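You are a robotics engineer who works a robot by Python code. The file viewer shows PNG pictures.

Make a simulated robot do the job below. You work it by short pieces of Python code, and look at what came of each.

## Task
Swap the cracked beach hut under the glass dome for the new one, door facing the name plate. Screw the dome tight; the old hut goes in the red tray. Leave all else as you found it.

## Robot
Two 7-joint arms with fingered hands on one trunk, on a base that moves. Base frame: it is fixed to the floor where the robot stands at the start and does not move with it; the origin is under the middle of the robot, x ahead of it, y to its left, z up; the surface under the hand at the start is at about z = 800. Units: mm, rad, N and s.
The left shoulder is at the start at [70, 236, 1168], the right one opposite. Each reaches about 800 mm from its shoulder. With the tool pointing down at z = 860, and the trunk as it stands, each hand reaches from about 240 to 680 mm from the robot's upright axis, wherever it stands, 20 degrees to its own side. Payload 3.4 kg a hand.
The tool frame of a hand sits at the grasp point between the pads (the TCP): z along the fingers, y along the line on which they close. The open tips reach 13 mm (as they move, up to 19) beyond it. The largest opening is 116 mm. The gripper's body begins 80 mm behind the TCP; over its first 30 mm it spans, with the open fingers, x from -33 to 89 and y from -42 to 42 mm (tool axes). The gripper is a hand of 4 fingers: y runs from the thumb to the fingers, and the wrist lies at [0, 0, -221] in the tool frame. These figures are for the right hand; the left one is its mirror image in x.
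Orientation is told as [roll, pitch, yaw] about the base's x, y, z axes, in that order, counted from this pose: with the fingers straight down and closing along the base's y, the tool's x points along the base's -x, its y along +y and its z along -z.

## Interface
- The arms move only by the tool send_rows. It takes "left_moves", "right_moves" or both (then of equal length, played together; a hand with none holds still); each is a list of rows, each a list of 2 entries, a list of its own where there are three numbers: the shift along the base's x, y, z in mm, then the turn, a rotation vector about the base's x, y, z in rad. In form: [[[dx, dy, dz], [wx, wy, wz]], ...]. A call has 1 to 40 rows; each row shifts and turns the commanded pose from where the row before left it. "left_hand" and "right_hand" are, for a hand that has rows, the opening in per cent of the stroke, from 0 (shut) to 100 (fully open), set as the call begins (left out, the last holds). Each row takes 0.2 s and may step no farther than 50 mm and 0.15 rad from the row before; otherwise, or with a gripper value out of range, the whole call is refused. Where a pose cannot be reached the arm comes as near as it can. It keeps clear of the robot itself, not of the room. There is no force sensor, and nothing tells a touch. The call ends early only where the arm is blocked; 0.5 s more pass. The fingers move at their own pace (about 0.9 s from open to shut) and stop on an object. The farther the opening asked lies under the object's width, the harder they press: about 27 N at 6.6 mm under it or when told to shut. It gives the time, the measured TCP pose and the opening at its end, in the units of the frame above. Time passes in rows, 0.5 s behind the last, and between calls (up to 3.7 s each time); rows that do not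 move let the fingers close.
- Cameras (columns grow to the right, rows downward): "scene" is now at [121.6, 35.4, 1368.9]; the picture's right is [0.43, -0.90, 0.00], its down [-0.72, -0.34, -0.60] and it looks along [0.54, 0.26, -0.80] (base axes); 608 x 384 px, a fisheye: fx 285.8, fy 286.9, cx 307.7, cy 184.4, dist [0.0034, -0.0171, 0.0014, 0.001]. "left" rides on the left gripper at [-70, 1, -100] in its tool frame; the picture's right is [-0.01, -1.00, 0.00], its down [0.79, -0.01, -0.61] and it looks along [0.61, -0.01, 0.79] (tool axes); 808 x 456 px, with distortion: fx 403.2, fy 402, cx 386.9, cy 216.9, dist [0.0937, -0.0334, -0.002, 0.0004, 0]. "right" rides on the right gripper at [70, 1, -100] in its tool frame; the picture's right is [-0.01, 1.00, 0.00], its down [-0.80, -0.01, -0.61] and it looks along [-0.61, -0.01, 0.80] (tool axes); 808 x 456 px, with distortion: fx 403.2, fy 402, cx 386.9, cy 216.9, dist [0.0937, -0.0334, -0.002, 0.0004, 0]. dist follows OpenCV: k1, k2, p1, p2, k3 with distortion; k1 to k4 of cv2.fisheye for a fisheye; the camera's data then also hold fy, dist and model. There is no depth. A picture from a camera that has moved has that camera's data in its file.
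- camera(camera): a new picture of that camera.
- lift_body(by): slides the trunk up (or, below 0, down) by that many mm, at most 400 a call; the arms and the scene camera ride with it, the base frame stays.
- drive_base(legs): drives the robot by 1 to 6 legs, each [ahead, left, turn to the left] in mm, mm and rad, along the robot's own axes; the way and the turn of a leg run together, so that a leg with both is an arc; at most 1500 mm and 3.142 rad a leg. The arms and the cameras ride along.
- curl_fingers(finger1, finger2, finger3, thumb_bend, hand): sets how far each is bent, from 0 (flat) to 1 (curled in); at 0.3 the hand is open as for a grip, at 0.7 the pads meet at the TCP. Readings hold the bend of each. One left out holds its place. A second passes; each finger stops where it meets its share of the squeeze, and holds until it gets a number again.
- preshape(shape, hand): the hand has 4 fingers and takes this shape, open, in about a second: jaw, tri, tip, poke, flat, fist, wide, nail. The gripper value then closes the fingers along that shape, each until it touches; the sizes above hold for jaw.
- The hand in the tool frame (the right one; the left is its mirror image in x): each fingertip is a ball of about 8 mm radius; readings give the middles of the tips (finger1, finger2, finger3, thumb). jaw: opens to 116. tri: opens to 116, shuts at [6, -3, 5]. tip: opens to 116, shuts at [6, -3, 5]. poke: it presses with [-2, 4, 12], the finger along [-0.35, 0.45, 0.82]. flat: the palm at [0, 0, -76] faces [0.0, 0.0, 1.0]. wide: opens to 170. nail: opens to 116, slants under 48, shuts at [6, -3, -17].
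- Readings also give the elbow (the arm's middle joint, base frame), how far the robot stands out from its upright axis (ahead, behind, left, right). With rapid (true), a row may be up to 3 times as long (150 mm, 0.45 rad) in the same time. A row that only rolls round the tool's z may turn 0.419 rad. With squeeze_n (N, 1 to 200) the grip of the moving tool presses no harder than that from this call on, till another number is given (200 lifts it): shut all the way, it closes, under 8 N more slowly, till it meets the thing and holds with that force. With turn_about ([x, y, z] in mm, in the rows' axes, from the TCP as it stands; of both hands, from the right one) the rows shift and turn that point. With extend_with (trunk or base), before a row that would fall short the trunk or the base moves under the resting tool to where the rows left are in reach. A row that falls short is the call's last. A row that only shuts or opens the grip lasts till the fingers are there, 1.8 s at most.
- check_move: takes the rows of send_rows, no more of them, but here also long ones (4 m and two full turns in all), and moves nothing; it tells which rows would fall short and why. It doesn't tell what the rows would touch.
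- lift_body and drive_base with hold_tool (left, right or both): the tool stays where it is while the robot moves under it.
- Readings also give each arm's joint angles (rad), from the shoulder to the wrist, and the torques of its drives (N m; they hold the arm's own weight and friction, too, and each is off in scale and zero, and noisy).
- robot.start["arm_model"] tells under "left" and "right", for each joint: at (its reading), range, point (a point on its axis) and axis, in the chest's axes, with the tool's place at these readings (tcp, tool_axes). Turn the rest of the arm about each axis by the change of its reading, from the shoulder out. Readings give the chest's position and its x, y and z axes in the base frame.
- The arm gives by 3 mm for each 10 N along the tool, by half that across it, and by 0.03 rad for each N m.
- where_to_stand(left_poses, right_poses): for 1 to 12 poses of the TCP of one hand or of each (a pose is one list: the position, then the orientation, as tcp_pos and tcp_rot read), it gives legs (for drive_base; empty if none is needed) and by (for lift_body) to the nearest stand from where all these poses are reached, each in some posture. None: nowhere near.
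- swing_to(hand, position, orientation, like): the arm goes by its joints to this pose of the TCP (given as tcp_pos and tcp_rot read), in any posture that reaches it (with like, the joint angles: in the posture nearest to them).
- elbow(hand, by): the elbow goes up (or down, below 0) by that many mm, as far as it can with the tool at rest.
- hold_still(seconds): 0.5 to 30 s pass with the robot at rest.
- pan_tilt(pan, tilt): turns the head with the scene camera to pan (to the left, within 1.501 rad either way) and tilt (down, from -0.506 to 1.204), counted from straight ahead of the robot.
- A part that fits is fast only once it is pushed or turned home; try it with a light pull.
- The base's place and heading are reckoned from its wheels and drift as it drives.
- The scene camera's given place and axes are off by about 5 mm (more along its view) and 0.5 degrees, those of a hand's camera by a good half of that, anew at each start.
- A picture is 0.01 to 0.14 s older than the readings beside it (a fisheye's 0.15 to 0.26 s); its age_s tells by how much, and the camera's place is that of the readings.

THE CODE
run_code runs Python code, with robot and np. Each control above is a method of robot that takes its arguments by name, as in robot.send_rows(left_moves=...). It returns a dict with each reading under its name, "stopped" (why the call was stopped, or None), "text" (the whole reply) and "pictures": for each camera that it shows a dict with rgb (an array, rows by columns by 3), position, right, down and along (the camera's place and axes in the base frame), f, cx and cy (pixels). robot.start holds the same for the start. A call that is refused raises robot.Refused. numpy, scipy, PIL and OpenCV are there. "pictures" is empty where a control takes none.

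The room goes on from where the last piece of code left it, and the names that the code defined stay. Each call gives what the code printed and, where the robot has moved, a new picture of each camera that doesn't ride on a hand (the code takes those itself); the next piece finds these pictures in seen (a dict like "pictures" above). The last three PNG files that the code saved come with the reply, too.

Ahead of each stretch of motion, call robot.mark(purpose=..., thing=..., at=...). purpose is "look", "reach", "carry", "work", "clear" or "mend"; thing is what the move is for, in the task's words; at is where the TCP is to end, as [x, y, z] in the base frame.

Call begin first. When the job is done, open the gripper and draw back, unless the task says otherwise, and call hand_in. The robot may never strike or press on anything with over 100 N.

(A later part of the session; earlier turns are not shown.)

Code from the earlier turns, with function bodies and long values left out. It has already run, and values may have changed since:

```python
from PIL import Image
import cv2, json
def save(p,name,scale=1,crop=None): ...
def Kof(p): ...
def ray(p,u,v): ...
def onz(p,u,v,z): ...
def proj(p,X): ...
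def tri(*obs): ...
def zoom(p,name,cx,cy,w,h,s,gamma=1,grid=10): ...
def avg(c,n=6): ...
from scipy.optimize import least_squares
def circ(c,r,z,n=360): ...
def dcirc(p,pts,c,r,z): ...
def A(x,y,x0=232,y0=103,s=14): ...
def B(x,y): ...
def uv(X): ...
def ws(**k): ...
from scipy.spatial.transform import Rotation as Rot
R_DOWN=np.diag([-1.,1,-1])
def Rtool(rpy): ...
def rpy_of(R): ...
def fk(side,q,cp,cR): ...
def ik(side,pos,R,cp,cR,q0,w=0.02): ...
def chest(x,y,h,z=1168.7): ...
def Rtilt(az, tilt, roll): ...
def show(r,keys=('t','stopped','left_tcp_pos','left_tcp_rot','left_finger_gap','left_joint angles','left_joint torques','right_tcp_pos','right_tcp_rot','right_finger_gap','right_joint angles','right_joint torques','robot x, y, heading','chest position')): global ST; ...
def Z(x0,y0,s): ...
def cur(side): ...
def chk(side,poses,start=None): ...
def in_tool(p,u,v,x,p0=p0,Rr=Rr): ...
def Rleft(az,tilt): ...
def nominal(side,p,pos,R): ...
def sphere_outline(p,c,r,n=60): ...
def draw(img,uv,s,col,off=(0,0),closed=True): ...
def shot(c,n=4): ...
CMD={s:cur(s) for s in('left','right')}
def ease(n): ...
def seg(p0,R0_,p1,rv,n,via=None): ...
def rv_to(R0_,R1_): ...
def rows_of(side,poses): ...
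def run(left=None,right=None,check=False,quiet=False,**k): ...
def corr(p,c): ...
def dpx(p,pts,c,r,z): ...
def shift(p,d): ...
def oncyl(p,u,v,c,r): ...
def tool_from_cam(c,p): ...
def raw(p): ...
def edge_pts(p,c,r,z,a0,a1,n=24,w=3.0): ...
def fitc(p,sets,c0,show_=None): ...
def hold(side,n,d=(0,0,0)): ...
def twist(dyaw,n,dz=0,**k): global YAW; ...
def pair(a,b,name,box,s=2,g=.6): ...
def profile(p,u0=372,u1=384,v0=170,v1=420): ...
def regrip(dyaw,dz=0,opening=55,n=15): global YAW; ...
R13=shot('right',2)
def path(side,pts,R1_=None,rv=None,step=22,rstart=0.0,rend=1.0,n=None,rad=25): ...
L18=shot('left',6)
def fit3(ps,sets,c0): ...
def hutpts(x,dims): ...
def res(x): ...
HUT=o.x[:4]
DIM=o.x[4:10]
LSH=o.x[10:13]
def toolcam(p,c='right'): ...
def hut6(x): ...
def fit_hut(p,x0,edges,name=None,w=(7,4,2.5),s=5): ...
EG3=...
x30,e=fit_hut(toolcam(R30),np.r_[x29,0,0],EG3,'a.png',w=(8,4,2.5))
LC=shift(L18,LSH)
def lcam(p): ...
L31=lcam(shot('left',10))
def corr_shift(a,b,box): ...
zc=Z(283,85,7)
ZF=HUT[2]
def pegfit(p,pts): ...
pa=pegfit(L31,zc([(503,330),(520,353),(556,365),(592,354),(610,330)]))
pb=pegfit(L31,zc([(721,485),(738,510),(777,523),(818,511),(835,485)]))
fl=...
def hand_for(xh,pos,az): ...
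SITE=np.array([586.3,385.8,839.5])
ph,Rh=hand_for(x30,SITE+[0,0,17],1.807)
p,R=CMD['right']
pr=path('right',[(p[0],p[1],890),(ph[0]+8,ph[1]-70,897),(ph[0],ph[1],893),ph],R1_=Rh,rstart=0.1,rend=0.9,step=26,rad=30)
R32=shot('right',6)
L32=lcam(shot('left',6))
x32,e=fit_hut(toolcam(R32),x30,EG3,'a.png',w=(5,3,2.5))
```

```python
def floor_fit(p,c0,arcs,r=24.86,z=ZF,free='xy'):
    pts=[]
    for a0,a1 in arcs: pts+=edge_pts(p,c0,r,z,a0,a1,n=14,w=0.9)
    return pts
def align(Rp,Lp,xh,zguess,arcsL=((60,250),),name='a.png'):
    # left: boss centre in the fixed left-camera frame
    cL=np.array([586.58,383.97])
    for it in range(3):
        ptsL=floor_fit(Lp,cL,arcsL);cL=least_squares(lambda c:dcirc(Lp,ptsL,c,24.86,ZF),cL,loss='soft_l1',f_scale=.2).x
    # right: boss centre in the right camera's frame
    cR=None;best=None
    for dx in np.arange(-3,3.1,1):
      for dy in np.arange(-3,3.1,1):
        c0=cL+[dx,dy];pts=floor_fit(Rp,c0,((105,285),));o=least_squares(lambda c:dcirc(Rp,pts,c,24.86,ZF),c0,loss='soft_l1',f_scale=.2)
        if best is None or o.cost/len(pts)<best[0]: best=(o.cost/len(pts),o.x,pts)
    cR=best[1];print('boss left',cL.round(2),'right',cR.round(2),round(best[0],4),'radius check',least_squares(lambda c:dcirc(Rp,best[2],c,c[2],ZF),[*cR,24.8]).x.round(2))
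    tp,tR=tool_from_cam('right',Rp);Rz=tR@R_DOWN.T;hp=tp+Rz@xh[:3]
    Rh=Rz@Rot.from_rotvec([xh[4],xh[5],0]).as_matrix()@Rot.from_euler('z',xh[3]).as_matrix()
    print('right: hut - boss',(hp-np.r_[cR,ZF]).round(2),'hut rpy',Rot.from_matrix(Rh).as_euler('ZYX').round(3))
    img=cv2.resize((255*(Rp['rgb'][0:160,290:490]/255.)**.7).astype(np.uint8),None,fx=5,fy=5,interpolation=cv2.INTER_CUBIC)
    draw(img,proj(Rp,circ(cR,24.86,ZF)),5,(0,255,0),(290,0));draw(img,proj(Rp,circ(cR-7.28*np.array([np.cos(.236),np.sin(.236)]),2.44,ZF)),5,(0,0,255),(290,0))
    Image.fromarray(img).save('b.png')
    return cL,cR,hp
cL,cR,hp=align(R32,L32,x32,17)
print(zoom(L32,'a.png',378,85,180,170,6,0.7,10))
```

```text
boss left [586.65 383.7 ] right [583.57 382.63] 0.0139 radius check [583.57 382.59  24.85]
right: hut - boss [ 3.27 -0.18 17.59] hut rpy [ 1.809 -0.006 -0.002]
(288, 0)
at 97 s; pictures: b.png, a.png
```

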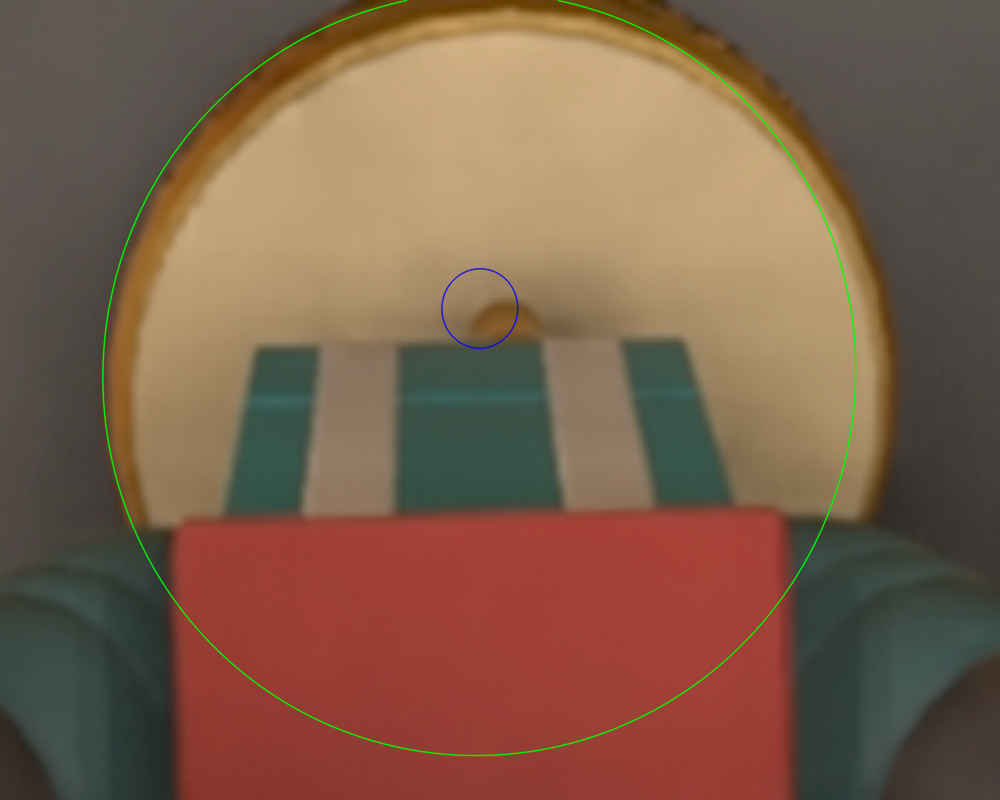

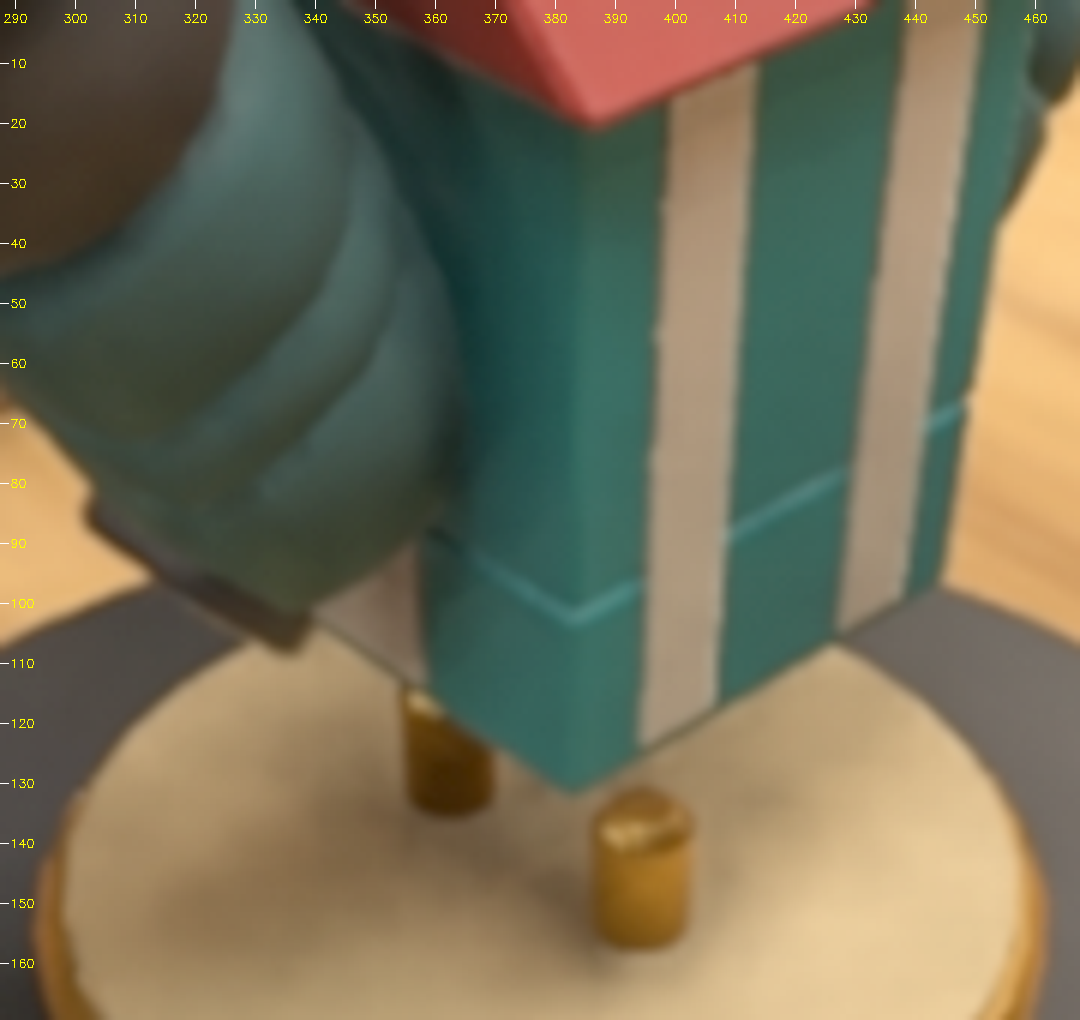

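```python
zr_=Z(290,0,5);zl_=Z(288,0,6)
ptsR=zr_([(131,400),(140,290),(190,180),(280,90),(400,42),(510,30),(620,47),(730,105),(820,200),(868,320),(873,420),(865,500),(145,515)])
o=least_squares(lambda c:dcirc(R32,ptsR,c,24.86,c[2]),[585,384,839]);print('boss right',o.x.round(2),o.fun.round(2));cR=o.x
o=least_squares(lambda c:dcirc(R32,ptsR,c,c[2],ZF),[585,384,24.8]);print('boss right z fixed',o.x.round(2));cR2=o.x
pg=least_squares(lambda c:dcirc(R32,zr_([(472,325),(485,307),(508,299),(530,307),(543,328)]),c,2.44,ZF),[578,383]).x;print('peg',pg.round(2),'-> centre',(pg+7.28*np.array([np.cos(.236),np.sin(.236)])).round(2))
print('hut right',hp.round(2),'offset',(hp[:2]-cR2[:2]).round(2),(hp-cR).round(2))
obs=dict(zip(['bFL','bBL','eFL'],zl_([(573,797),(941,586),(596,130)])))
def res(x):
    o=hutpts(x,DIM);return np.concatenate([proj(L32,o[k])[0]-v for k,v in obs.items()])
o=least_squares(lambda x:res([*x,1.809]),[586,384,856]);print('left free',o.x.round(2),o.fun.round(2),'offset',(o.x[:2]-cL).round(2))
for z in(855.5,856.5,857.5):
    o=least_squares(lambda x:res([x[0],x[1],z,x[2]]),[586,384,1.8]);print('left z',z,o.x.round(3),o.fun.round(1),'offset',(o.x[:2]-cL).round(2))
```

```text
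boss right [584.73 384.26 839.64] [-0.38  0.2   0.46  0.44 -0.08 -0.25 -0.21 -0.2  -0.01  0.03 -0.08  0.33 -0.28]
boss right z fixed [585.   384.35  25.  ]
peg [577.9  383.05] -> centre [584.98 384.75]
hut right [586.85 382.44 856.46] offset [ 1.85 -1.91] [ 2.12 -1.81 16.82]
left free [589.89 380.97 853.6 ] [ 0.85  0.02  1.11 -0.91 -1.43  0.62] offset [ 3.24 -2.74]
left z 855.5 [587.214 383.333   1.847] [ 0.8  2.4  0.5 -1.3 -0.9 -1.5] offset [ 0.56 -0.37]
left z 856.5 [585.787 384.463   1.861] [ 0.7  3.6  0.5 -1.3 -0.9 -2.7] offset [-0.86  0.76]
left z 857.5 [584.356 385.594   1.874] [ 0.6  4.9  0.5 -1.3 -0.8 -4.1] offset [-2.3   1.89]
at 97 s; pictures: none, as the robot has not moved
```

```python
def nudge(d,dyaw=0,n=3,**k):
    p,R=CMD['right'];piv=p+(R@R_DOWN.T)@x32[:3];Q=Rot.from_euler('z',dyaw).as_matrix()
    return run(right=seg(p,R,piv+Q@(p-piv)+np.array(d),[0,0,dyaw],n),**k)
r=nudge((-2.2,1.9,-6.5),-0.008)
def measure(xh):
    Rp=shot('right',6);Lp=lcam(shot('left',6))
    xh,e=fit_hut(toolcam(Rp),xh,EG3,None,w=(4,2.5,2));print('in hand',xh.round(3),e)
    tp,tR=tool_from_cam('right',Rp);Rz=tR@R_DOWN.T;hp=tp+Rz@xh[:3]
    Rh=Rz@Rot.from_rotvec([xh[4],xh[5],0]).as_matrix()@Rot.from_euler('z',xh[3]).as_matrix();print('hut',hp.round(2),Rot.from_matrix(Rh).as_euler('ZYX').round(3))
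    zoom(Rp,'b.png',390,80,200,160,5,0.7);zoom(Lp,'a.png',378,130,190,200,6,0.7,10)
    return Rp,Lp,xh,hp
R33,L33,x33,hp=measure(x32)
```

```text
t 98.3
stopped None
right_tcp_pos [603.9, 389.2, 868.4]
right_tcp_rot [0.03, -0.015, 0.231]
right_finger_gap 19.6
right_fingertips [[19.3, 17.2, 4.3], [-19.0, 5.0, -1.4], [-19.0, -4.7, -0.4], [18.8, -16.2, 2.6]]
right_joint angles [1.337, -0.033, -1.295, 0.576, 1.216, -1.492, -0.792]
right_joint torques [17.35, -0.54, 2.71, 1.89, 0.16, 0.04, 0.0]
in hand [-18.477   0.645 -17.325   1.574  -0.021   0.012] 0.21
hut [585.48 384.98 850.19] [ 1.804 -0.007 -0.001]
at 98 s; pictures: scene, b.png, a.png
```

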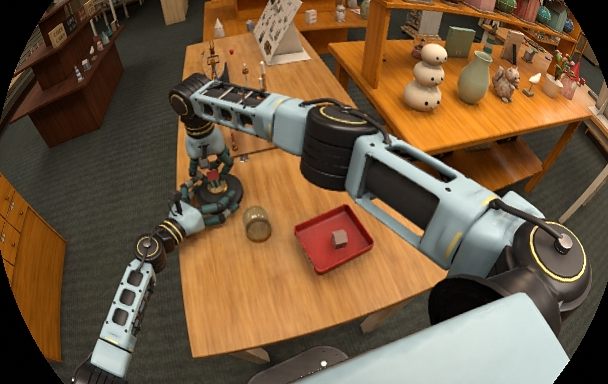

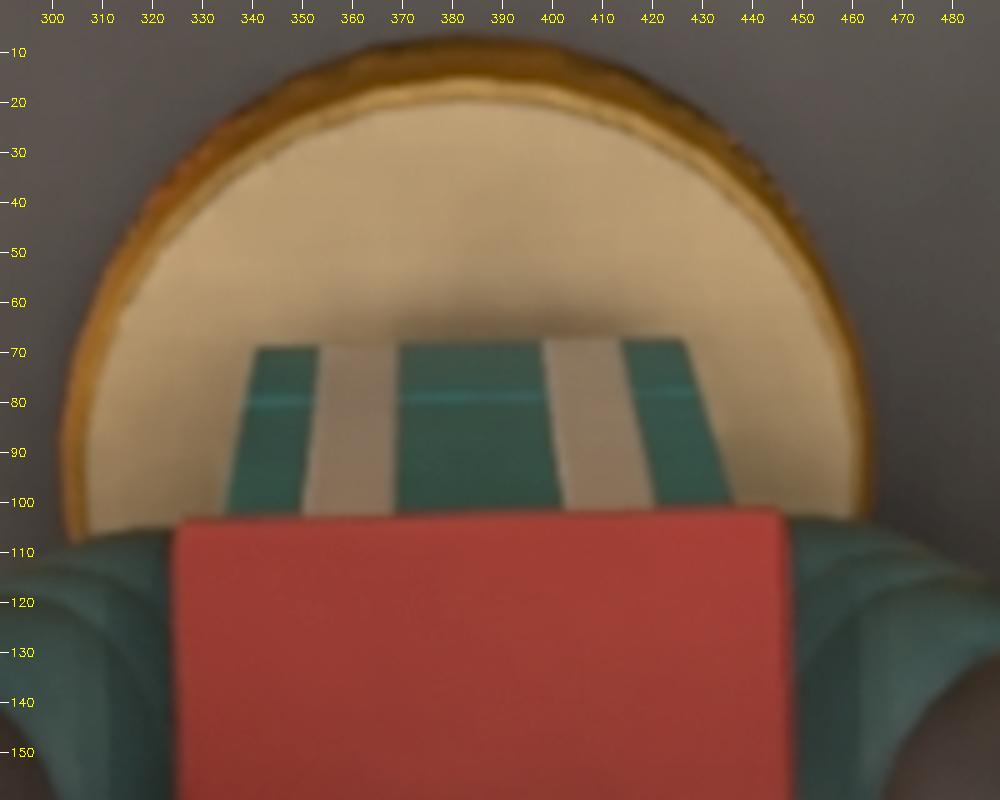

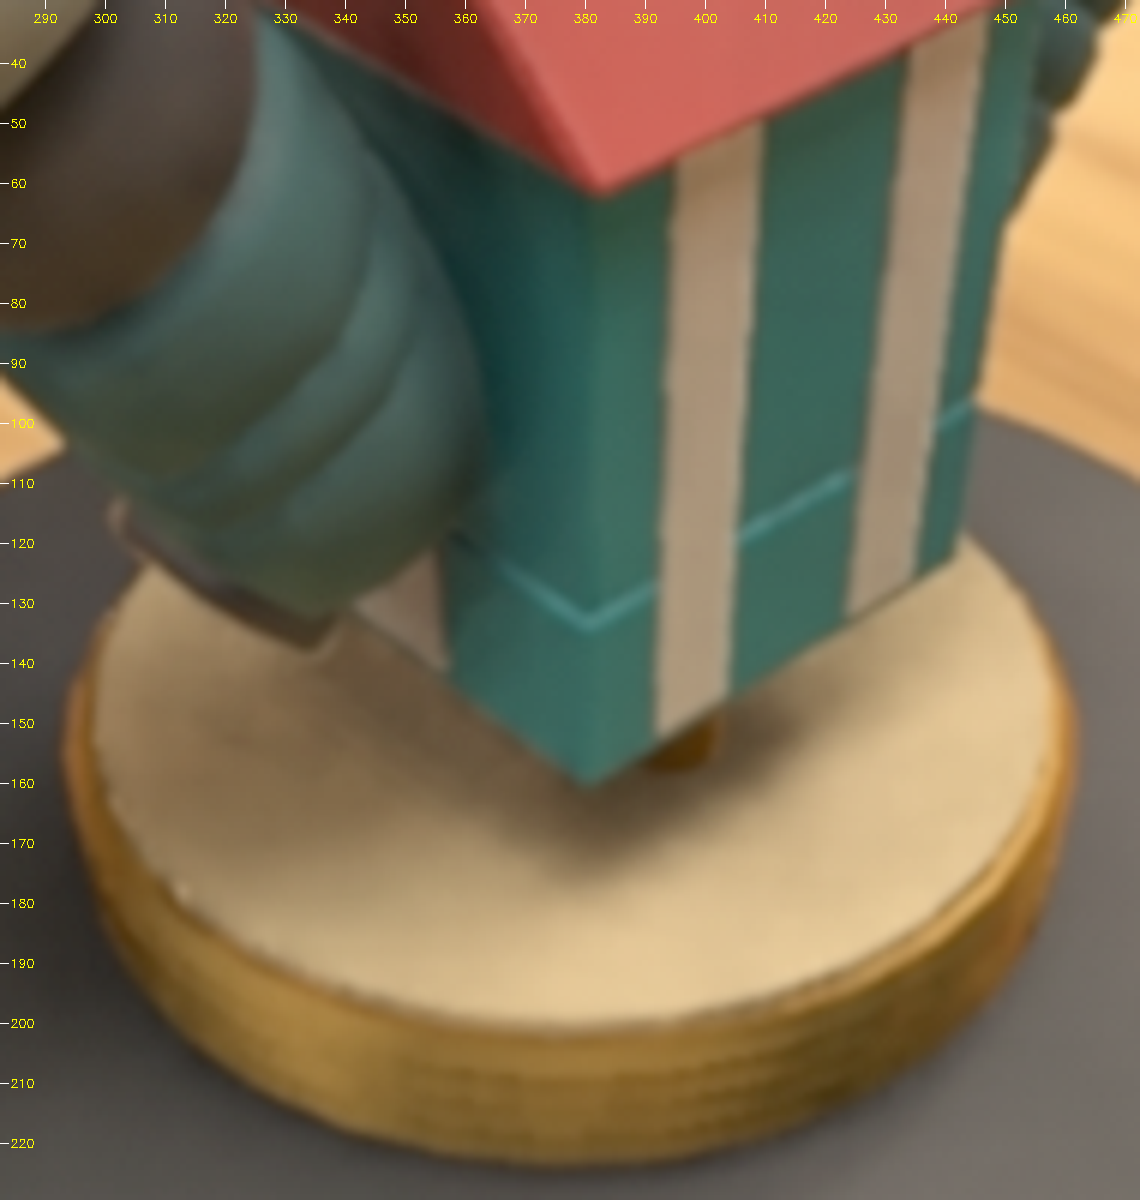

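```python
zl_=Z(283,30,6)
ptsR=zr_([(88,500),(87,420),(110,340),(160,255),(250,170),(360,115),(470,100),(580,115),(690,172),(780,260),(835,360),(853,450),(852,510)])
o=least_squares(lambda c:dcirc(R33,ptsR,c,24.86,c[2]),[585,384,839]);cR=o.x;print('boss right',cR.round(2),np.abs(o.fun).max().round(2))
f=np.array([np.cos(1.807),np.sin(1.807)]);w=np.array([f[1],-f[0]])
d=hp-cR;print('right: door dir',(d[:2]@f).round(2),'width dir',(d[:2]@w).round(2),'z',d[2].round(2))
obs=dict(zip(['bFL','bBL','eFL'],zl_([(588,788),(955,558),(603,200)])))
ptsL=zl_([(95,720),(120,610),(150,860),(300,965),(560,1025),(800,992),(960,900),(1045,760),(1040,650),(970,540)])
cL=least_squares(lambda c:dcirc(L33,ptsL,c,24.86,ZF),[586,384]).x;print('boss left',cL.round(2))
def res(x):
    o=hutpts(x,DIM);return np.concatenate([proj(L33,o[k])[0]-v for k,v in obs.items()])
for z in(847,848,849):
    o=least_squares(lambda x:res([x[0],x[1],z,x[2]]),[586,384,1.8]);d=o.x[:2]-cL;print('left z',z,o.x.round(3),o.fun.round(1),'door',(d@f).round(2),'width',(d@w).round(2))
```

```text
boss right [586.33 385.14 839.65] 0.2
right: door dir 0.04 width dir -0.86 z 10.54
boss left [586.5  383.79]
left z 847 [587.144 383.341   1.815] [ 1.  -0.2 -0.3  0.4 -0.6 -0. ] door -0.59 width 0.52
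left z 848 [585.934 384.293   1.826] [ 0.9  0.7 -0.2  0.2 -0.5 -0.9] door 0.62 width -0.43
left z 849 [584.72  385.246   1.838] [ 0.8  1.7 -0.2  0.1 -0.5 -1.8] door 1.83 width -1.39
at 98 s; pictures: none, as the robot has not moved
```

```python
robot.mark(purpose='work',thing='new beach hut (seat it on the pegs)',at=[602,390,857])
p,R=CMD['right']
r=run(right=[(p+[0.1,0,-d],R) for d in(1.2,2.6,4.2,6)])
R34,L34,x34,hp=measure(x33)
```

```text
t 99.5
stopped None
right_tcp_pos [602.5, 387.8, 863.8]
right_tcp_rot [0.03, -0.015, 0.231]
right_finger_gap 19.6
right_fingertips [[19.3, 17.2, 4.3], [-19.0, 5.0, -1.4], [-19.0, -4.7, -0.4], [18.8, -16.2, 2.6]]
right_joint angles [1.328, -0.038, -1.295, 0.567, 1.213, -1.482, -0.796]
right_joint torques [17.29, -0.72, 2.4, 1.67, 0.13, 0.05, -0.02]
in hand [-18.595   0.599 -17.051   1.57   -0.021   0.012] 0.37
hut [584.06 385.21 844.56] [ 1.8   -0.008 -0.003]
at 100 s; pictures: scene, b.png, a.png
```

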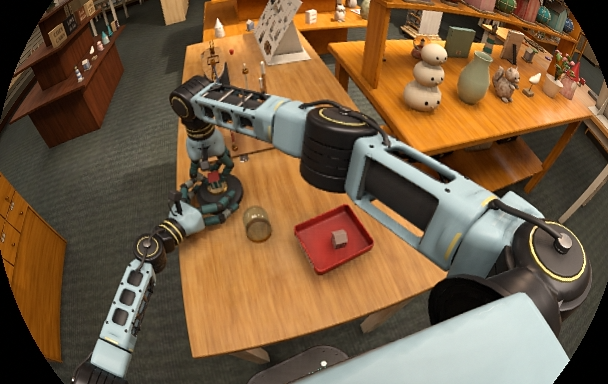

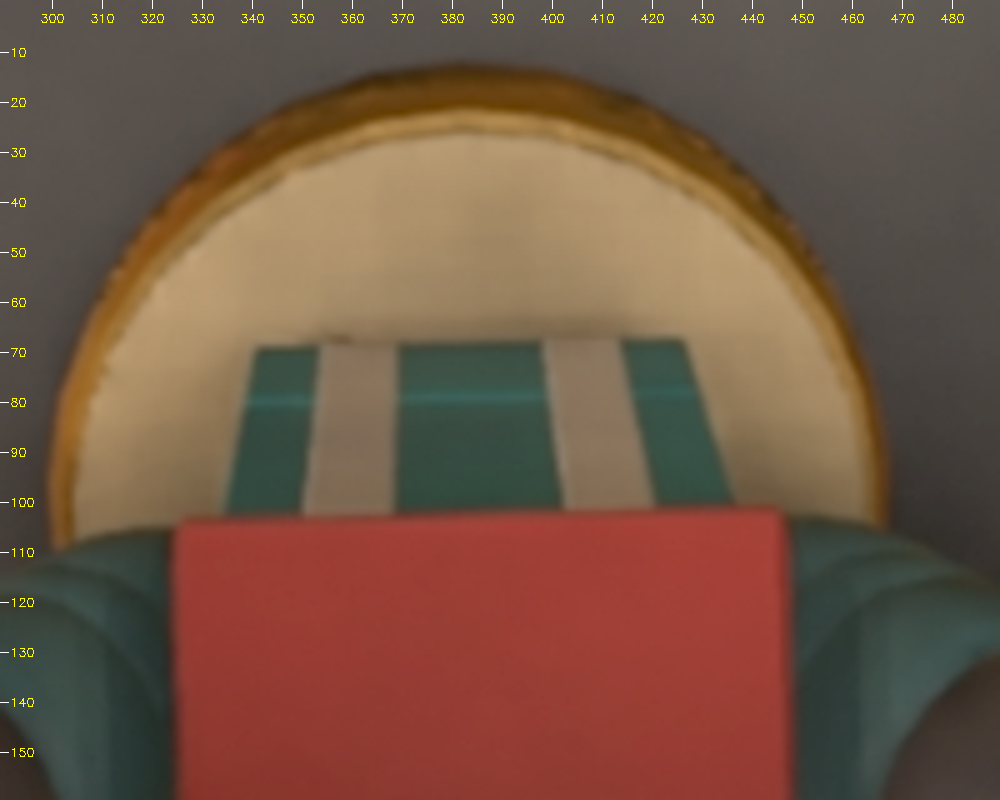

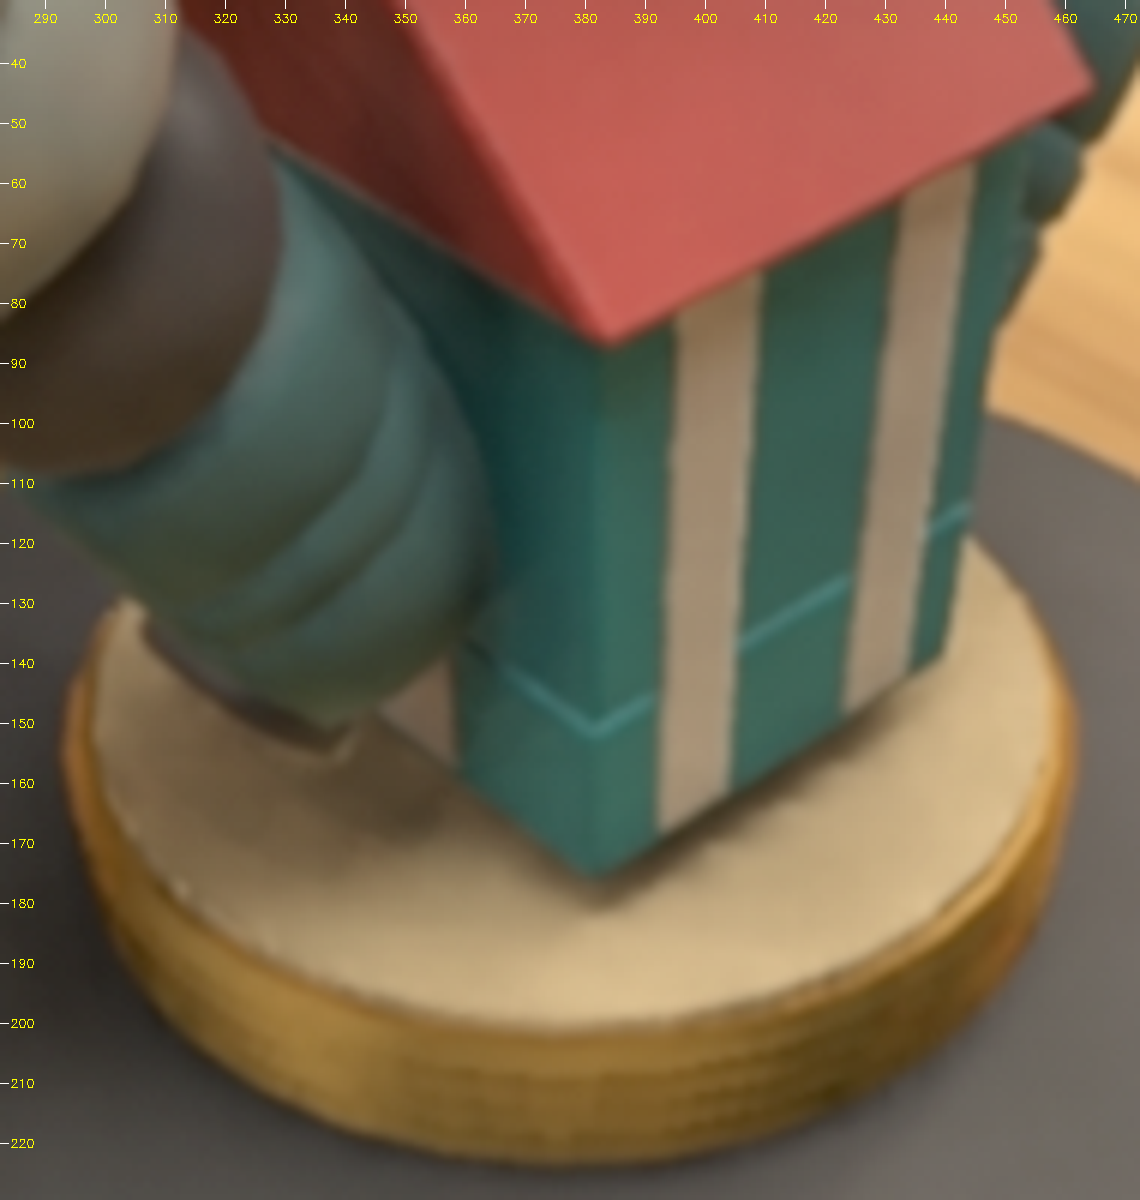

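```python
p,R=CMD['right']
r=run(right=[(p+[0,0,-d],R) for d in(1.5,3,4.5,6,7)])
R35,L35,x35,hp=measure(x34)
```

```text
t 100.8
stopped None
right_tcp_pos [603.4, 387.3, 859.4]
right_tcp_rot [0.029, -0.011, 0.229]
right_finger_gap 19.6
right_fingertips [[19.3, 17.2, 4.3], [-19.0, 5.0, -1.4], [-19.0, -4.7, -0.4], [18.8, -16.2, 2.6]]
right_joint angles [1.325, -0.054, -1.293, 0.532, 1.211, -1.471, -0.813]
right_joint torques [12.79, -1.11, 1.3, 1.54, 0.32, 0.28, 0.03]
in hand [-18.65    0.43  -16.04    1.571  -0.027   0.009] 0.35
hut [585.36 383.25 842.26] [ 1.799 -0.002 -0.004]
at 101 s; pictures: scene, b.png, a.png
```

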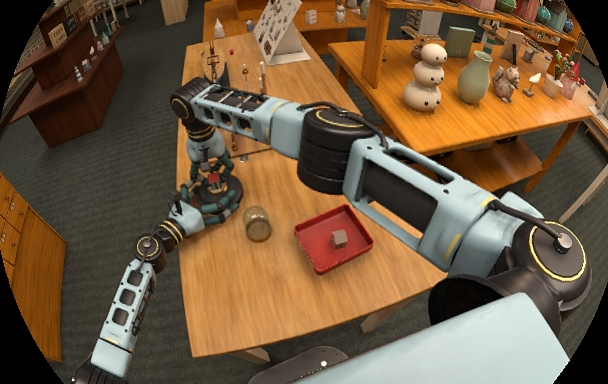

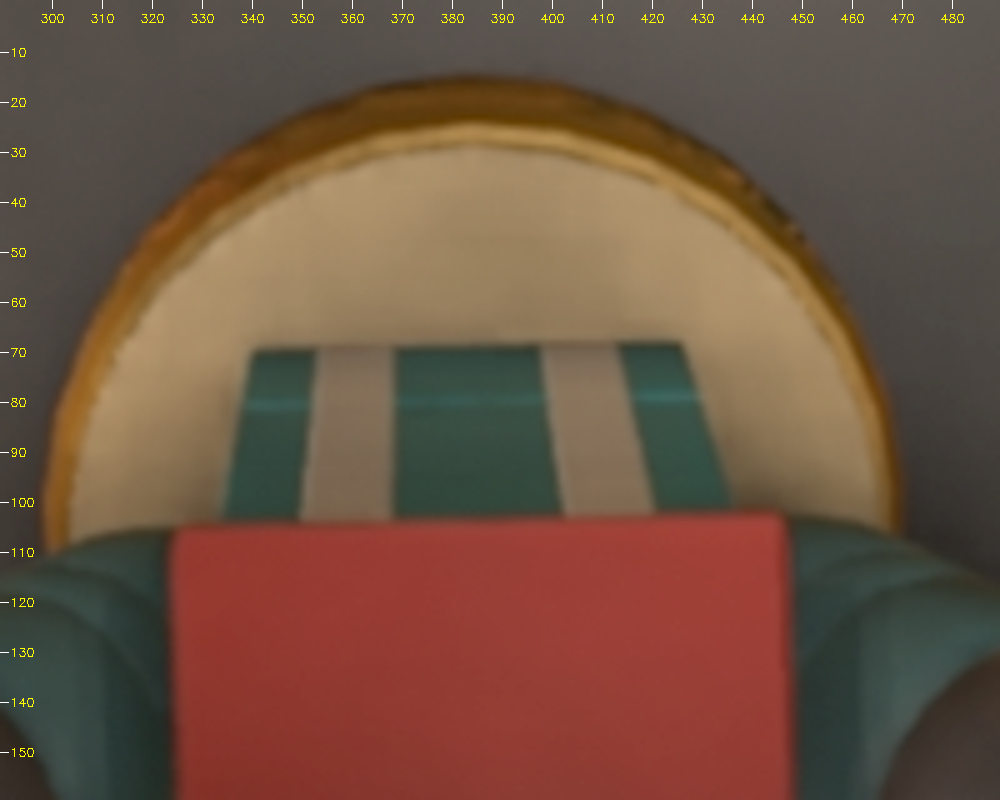

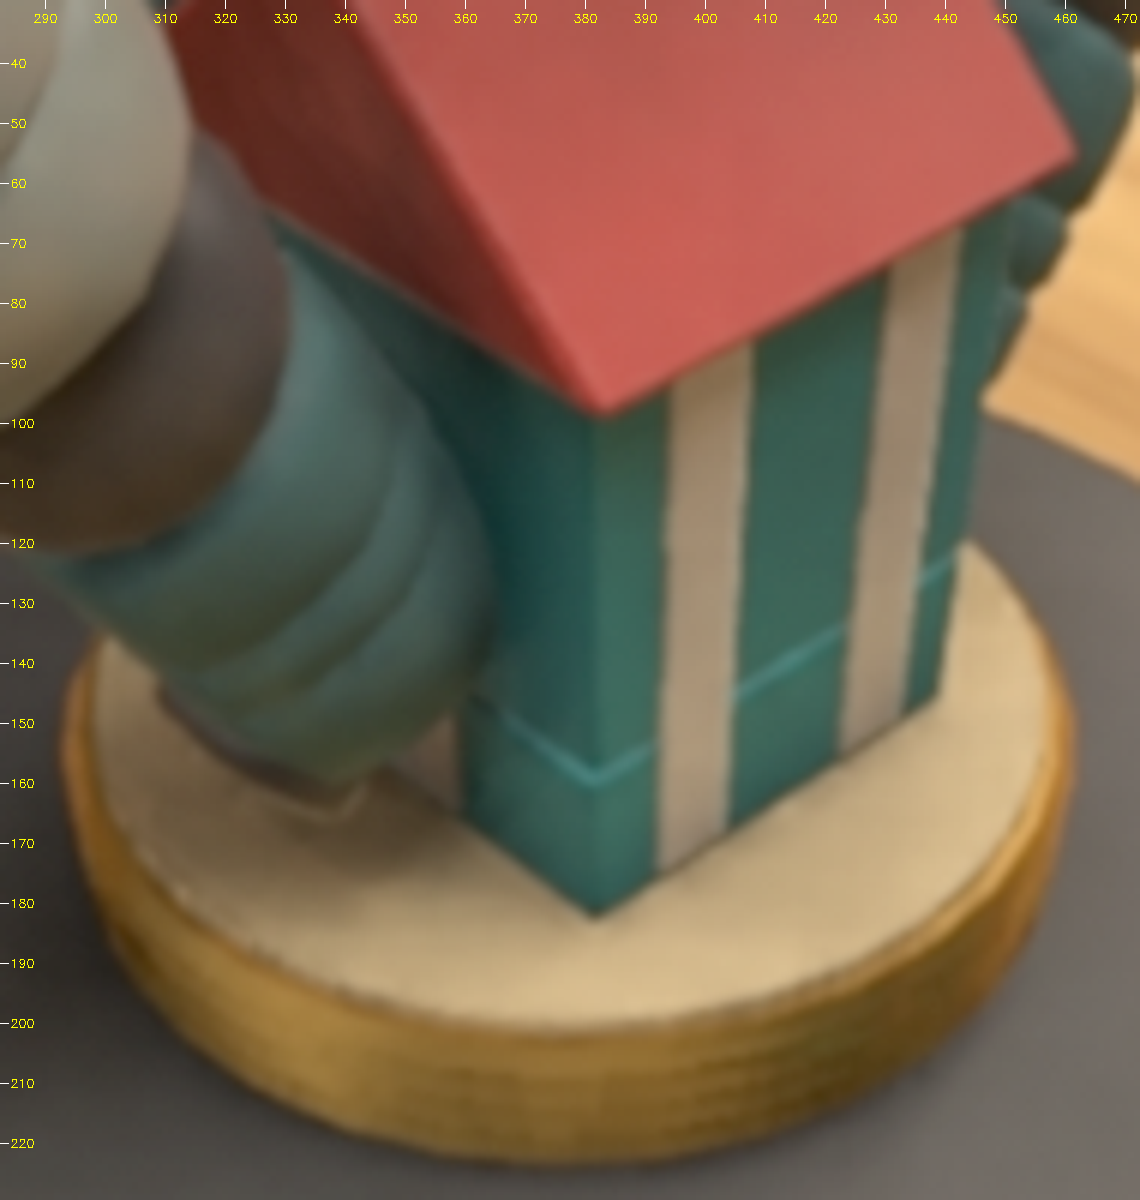

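```python
p,R=CMD['right'];print(p)
r=run(right=[(p+[0,0,-d],R) for d in(2,4,4)])
L36=lcam(shot('left',3));R36=shot('right',2)
p,R=CMD['right']
r=run(right=[(p+[0,0,d],R) for d in(4,7.5,9.5)])
L37=lcam(shot('left',3));R37=shot('right',2)
for q in(L36,L37):print('hut',corr_shift(L35,q,(385,60,445,178)),'boss',corr_shift(L35,q,(300,195,460,235)))
print('in hand',corr_shift(R35,R36,(335,95,440,225)),corr_shift(R35,R37,(335,95,440,225)))
pair(L36,L37,'a.png',(283,30,473,230),4)
```

```text
[602.44972437 390.42654836 854.16332992]
t 101.6
stopped None
right_tcp_pos [603.4, 387.3, 858.9]
right_tcp_rot [0.029, -0.009, 0.231]
right_finger_gap 19.7
right_fingertips [[19.3, 17.2, 4.3], [-19.0, 5.0, -1.4], [-19.0, -4.7, -0.4], [18.1, -16.1, 3.0]]
right_joint angles [1.326, -0.065, -1.292, 0.51, 1.211, -1.47, -0.826]
right_joint torques [8.04, -0.98, -0.09, 0.67, 0.31, 0.21, 0.0]
t 102.7
stopped None
right_tcp_pos [603.8, 389.3, 861.8]
right_tcp_rot [0.029, -0.011, 0.229]
right_finger_gap 19.7
right_fingertips [[19.3, 17.2, 4.3], [-19.0, 5.0, -1.4], [-19.0, -4.7, -0.4], [18.5, -16.5, 3.4]]
right_joint angles [1.328, -0.051, -1.29, 0.541, 1.208, -1.478, -0.81]
right_joint torques [18.02, 0.41, 2.39, 2.03, -0.06, 0.14, 0.09]
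hut [-0.33  0.08] boss [-0.13  0.06]
hut [-3.18 -2.04] boss [0.28 0.01]
in hand [0.05 1.  ] [-0.68 -1.79]
at 103 s; pictures: scene, a.png
```

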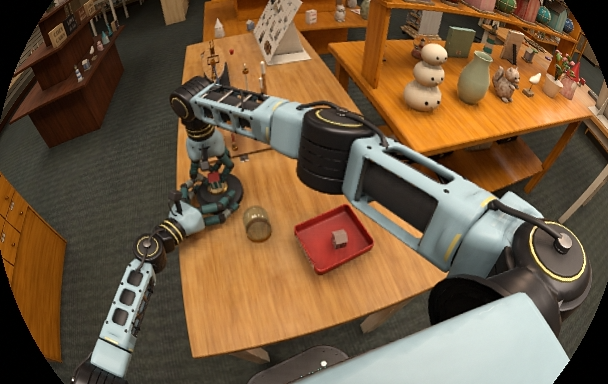

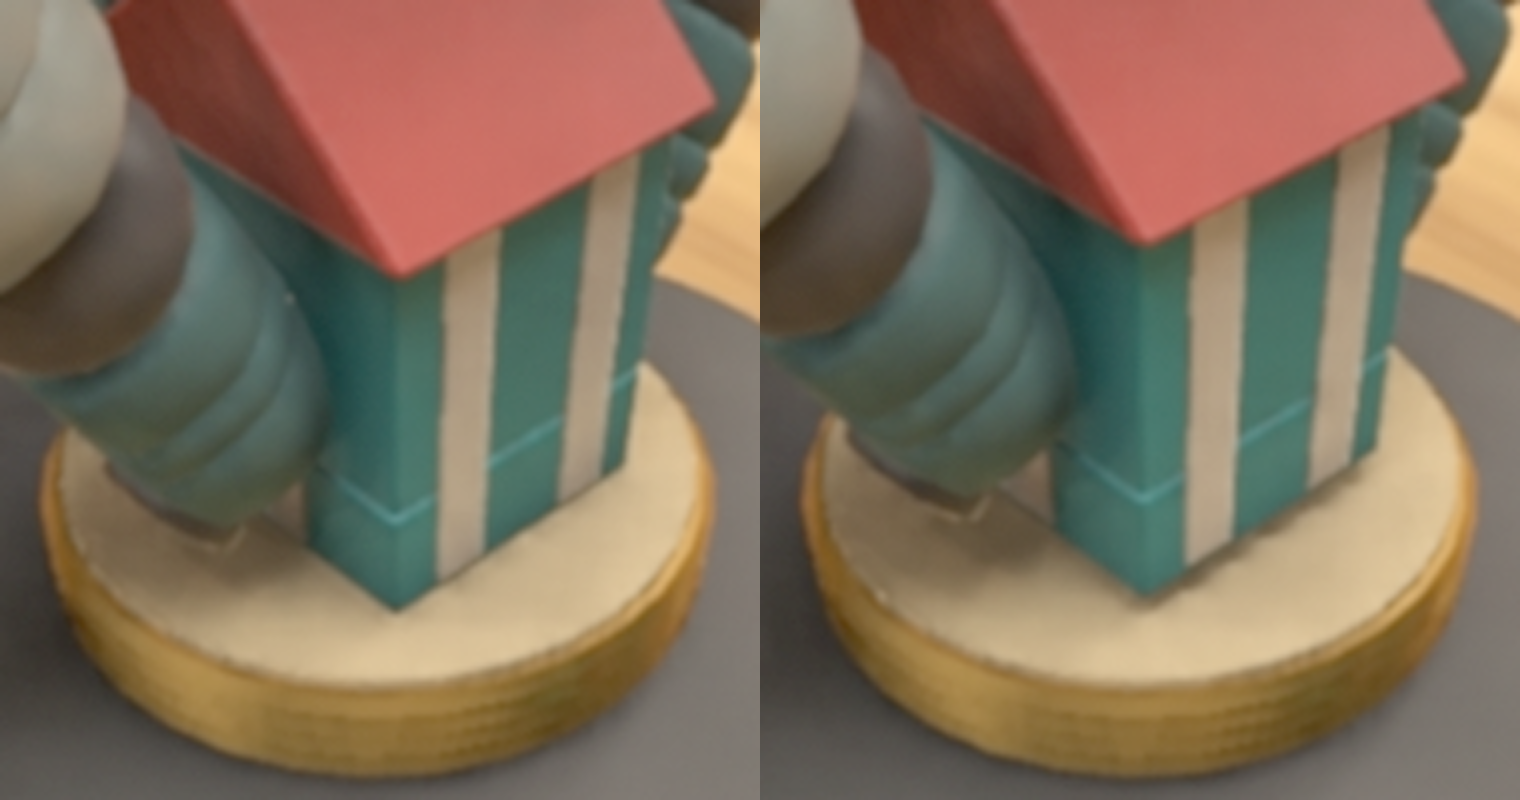

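```python
p,R=CMD['right']
r=run(right=[(p+[0,0,-d],R) for d in(2,3.5)],quiet=True)
robot.mark(purpose='clear',thing='new beach hut',at=[602,390,905])
r=run(right=hold('right',1),right_hand=27)
L38=lcam(shot('left',3));pair(L35,L38,'a.png',(283,30,473,230),4)
print('hut',corr_shift(L35,L38,(385,60,445,178)))
```

```text
t 103.4
stopped None
t 104.9
stopped None
right_tcp_pos [602.9, 388.4, 859.0]
right_tcp_rot [0.029, -0.014, 0.229]
right_finger_gap 31.0
right_fingertips [[19.1, 23.1, 3.9], [-18.9, 21.9, 4.1], [-18.6, -23.1, 3.4], [19.4, -22.9, 5.0]]
right_joint angles [1.321, -0.045, -1.29, 0.552, 1.204, -1.473, -0.803]
right_joint torques [16.9, -0.21, 2.31, 1.96, 0.13, 0.0, 0.03]
hut [-0.92 -0.05]
at 105 s; pictures: scene, a.png
```

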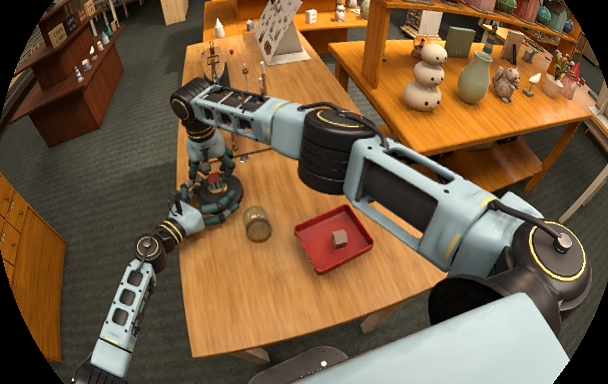

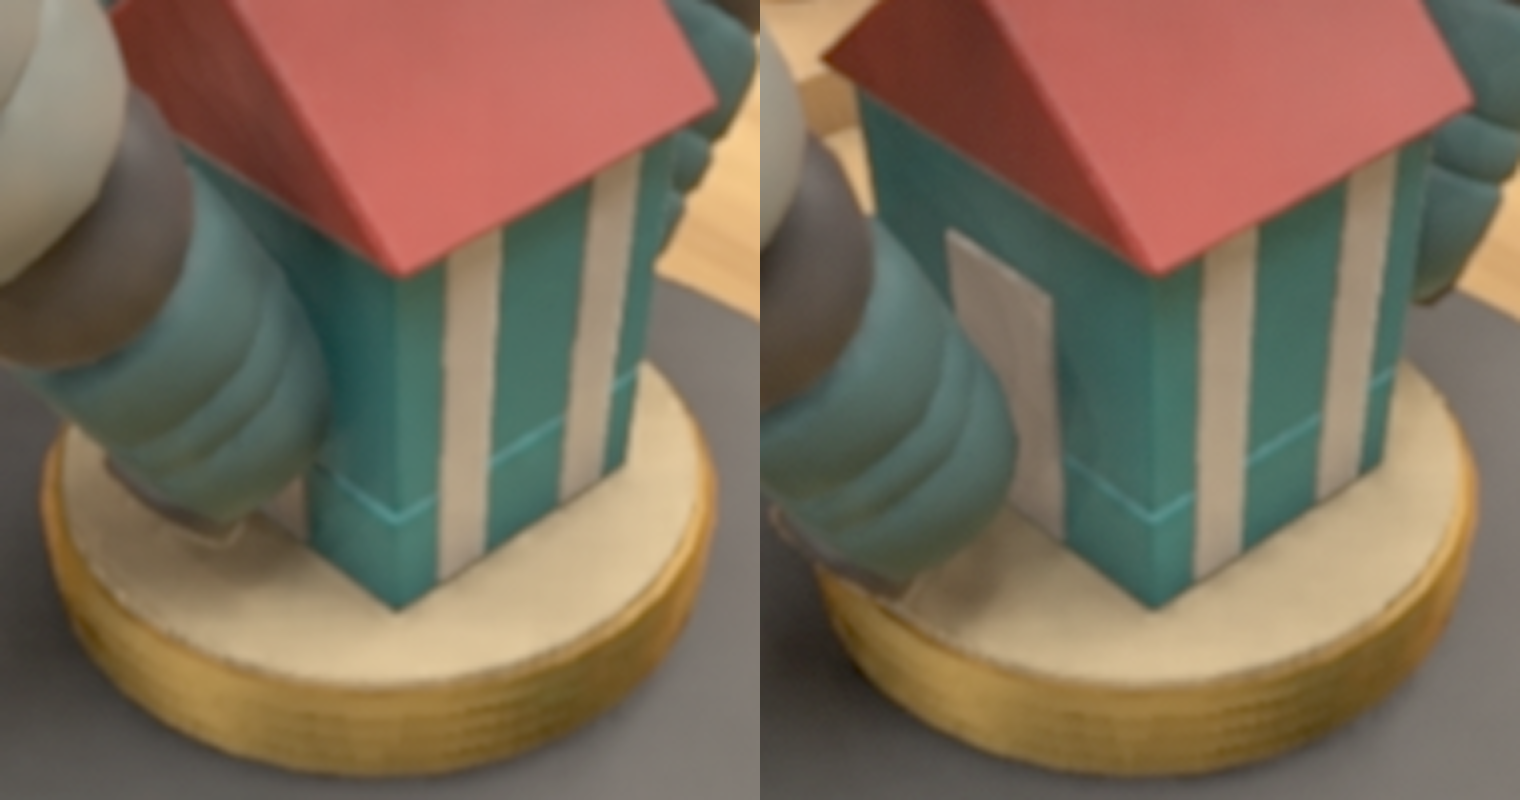

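```python
robot.mark(purpose='reach',thing='glass dome',at=[478,282,847])
p,R=CMD['right']
pr=path('right',[(p[0],p[1],915),(478,282,915)],R1_=Rtool([0,0,1.45]),rstart=0.24,rend=1.0,step=22,rad=16)
run(right=pr,check=True)
r=run(right=pr);YAW=1.45
r=robot.preshape(shape='jaw',hand='right');show(r,('right_finger_gap',))
R39=shot('right',5);L39=lcam(shot('left',5));save(L39,'l.png',1.5)
print('hut',corr_shift(L38,L39,(385,60,445,178)))
print(zoom(R39,'a.png',384,90,180,180,6,0.7,10))
print(tool_from_cam('right',R39)[0])
```

```text
{'right_moves': (14, np.float64(17.6), np.float64(0.13))}
every row is in reach
right fingertips at the last pose, as now bent (base frame): [[454.0, 264.0, 912.0], [460.0, 302.0, 913.0], [504.0, 296.0, 912.0], [500.0, 259.0, 911.0]]
t 109.1
stopped None
right_tcp_pos [479.6, 281.5, 915.0]
right_tcp_rot [0.007, -0.004, 1.455]
right_finger_gap 32.1
right_fingertips [[18.9, 23.2, 3.7], [-18.2, 24.5, 4.6], [-18.6, -23.4, 5.9], [19.2, -23.9, 4.3]]
right_joint angles [1.311, 0.583, -1.358, 1.78, 1.375, -1.676, -1.44]
right_joint torques [13.65, 0.35, 5.91, 1.07, 0.08, -0.04, 0.01]
right_finger_gap 115.9
hut [-0.34  0.04]
(294, 0)
[480.5932029  281.40955664 912.94131632]
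at 110 s; pictures: scene, l.png, a.png
```

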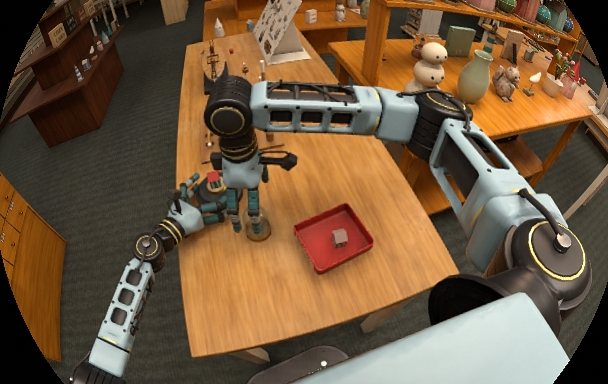

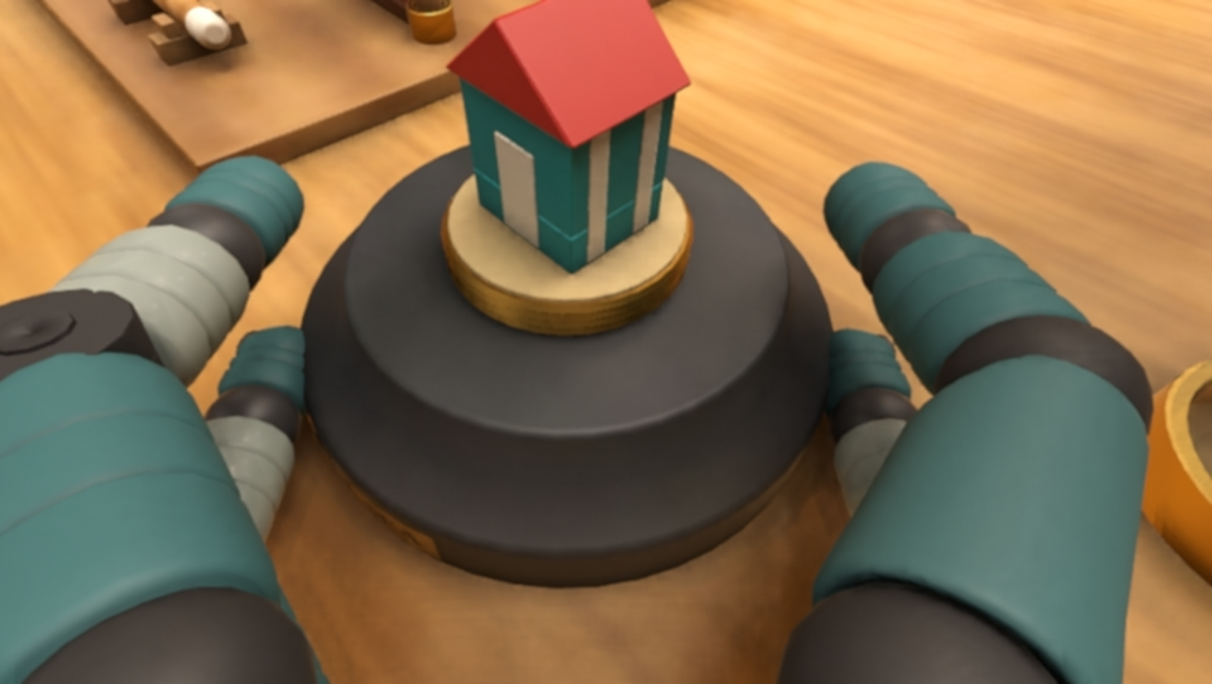

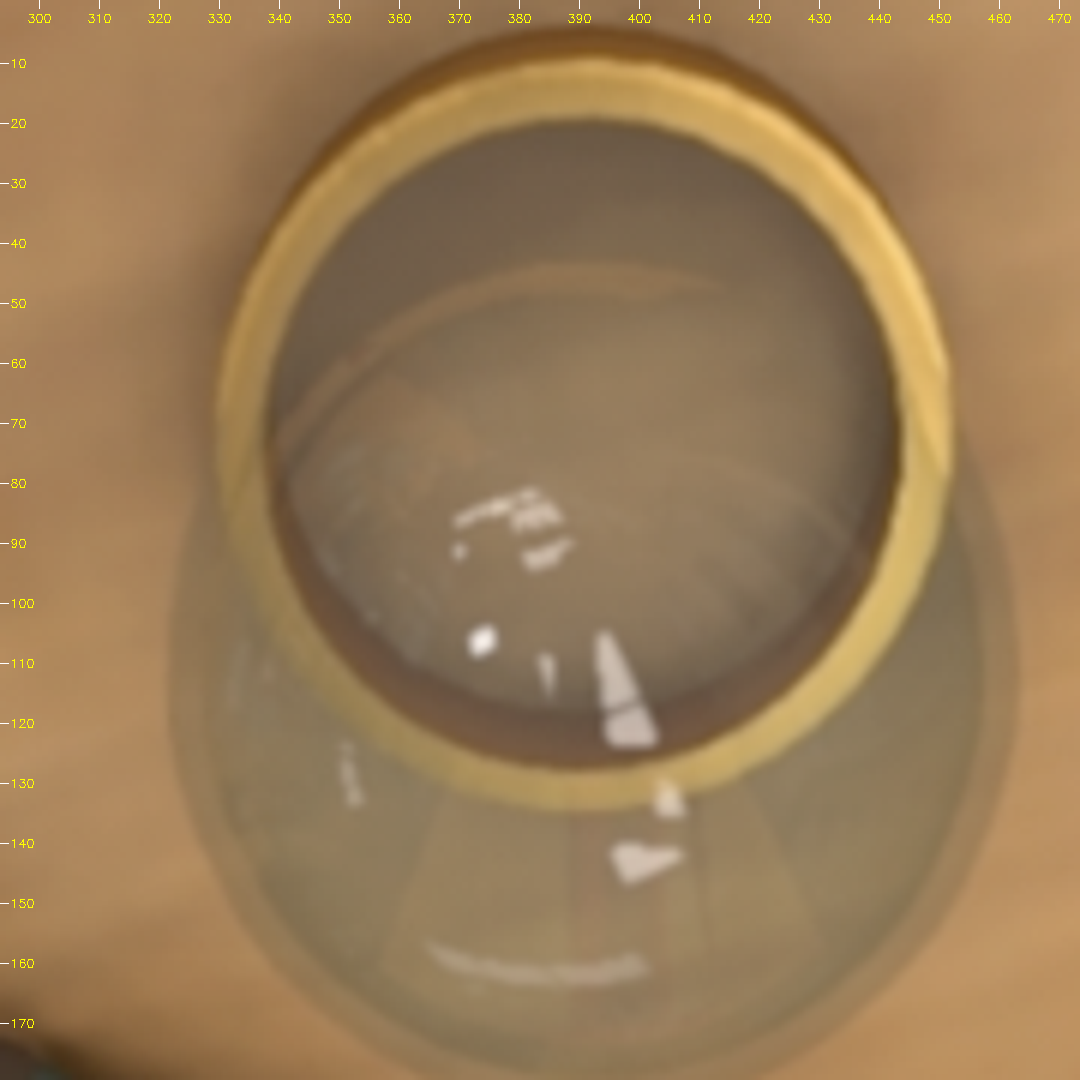

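```python
zz=Z(294,0,6)
pts=zz([(217,420),(255,275),(350,150),(470,80),(600,58),(740,95),(860,190),(935,325),(953,430),(925,580),(850,700),(740,780),(580,812),(440,785)])
o=least_squares(lambda c:dcirc(R39,pts,c,c[2],814.5),[478,282,29.7]);print(o.x.round(2),np.abs(o.fun).max().round(2))
tp,tR=tool_from_cam('right',R39);DP=CMD['right'][0][:2]+o.x[:2]-tp[:2];print(DP)
```

```text
[476.7  280.1   29.65] 0.26
[474.1114095  280.68688258]
at 110 s; pictures: none, as the robot has not moved
```

```python
p,R=CMD['right']
r=run(right=seg(p,R,(475,280.8,845.5),[0,0,0.3],6,via=(475,280.8,890)),right_hand=58);YAW+=0.3
r=run(right=hold('right',1),right_hand=0)
R40=shot('right',4);pair(R13,R40,'a.png',(230,0,540,340),2.6)
print(tool_from_cam('right',R40)[0])
```

```text
t 111.9
stopped None
right_tcp_pos [478.8, 278.9, 846.9]
right_tcp_rot [0.002, -0.005, 1.754]
right_finger_gap 67.4
right_fingertips [[19.3, 41.0, 4.5], [-18.8, 41.2, 4.6], [-18.5, -41.7, 5.2], [19.4, -42.1, 5.0]]
right_joint angles [1.213, 0.585, -1.449, 1.745, 1.265, -1.539, -1.756]
right_joint torques [13.39, 0.41, 5.51, 1.9, 0.04, -0.08, 0.08]
t 113.8
stopped None
right_tcp_pos [479.7, 278.8, 845.9]
right_tcp_rot [0.0, -0.005, 1.754]
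right_finger_gap 37.9
right_fingertips [[19.2, 23.1, 3.7], [-18.5, 31.8, 3.9], [-18.9, -30.0, 4.8], [20.1, -22.5, 3.3]]
right_joint angles [1.213, 0.586, -1.45, 1.749, 1.264, -1.539, -1.752]
right_joint torques [12.91, 1.36, 5.9, 1.84, 0.03, -0.06, 0.01]
[478.68638756 278.03688745 844.81024084]
at 114 s; pictures: scene, a.png
```

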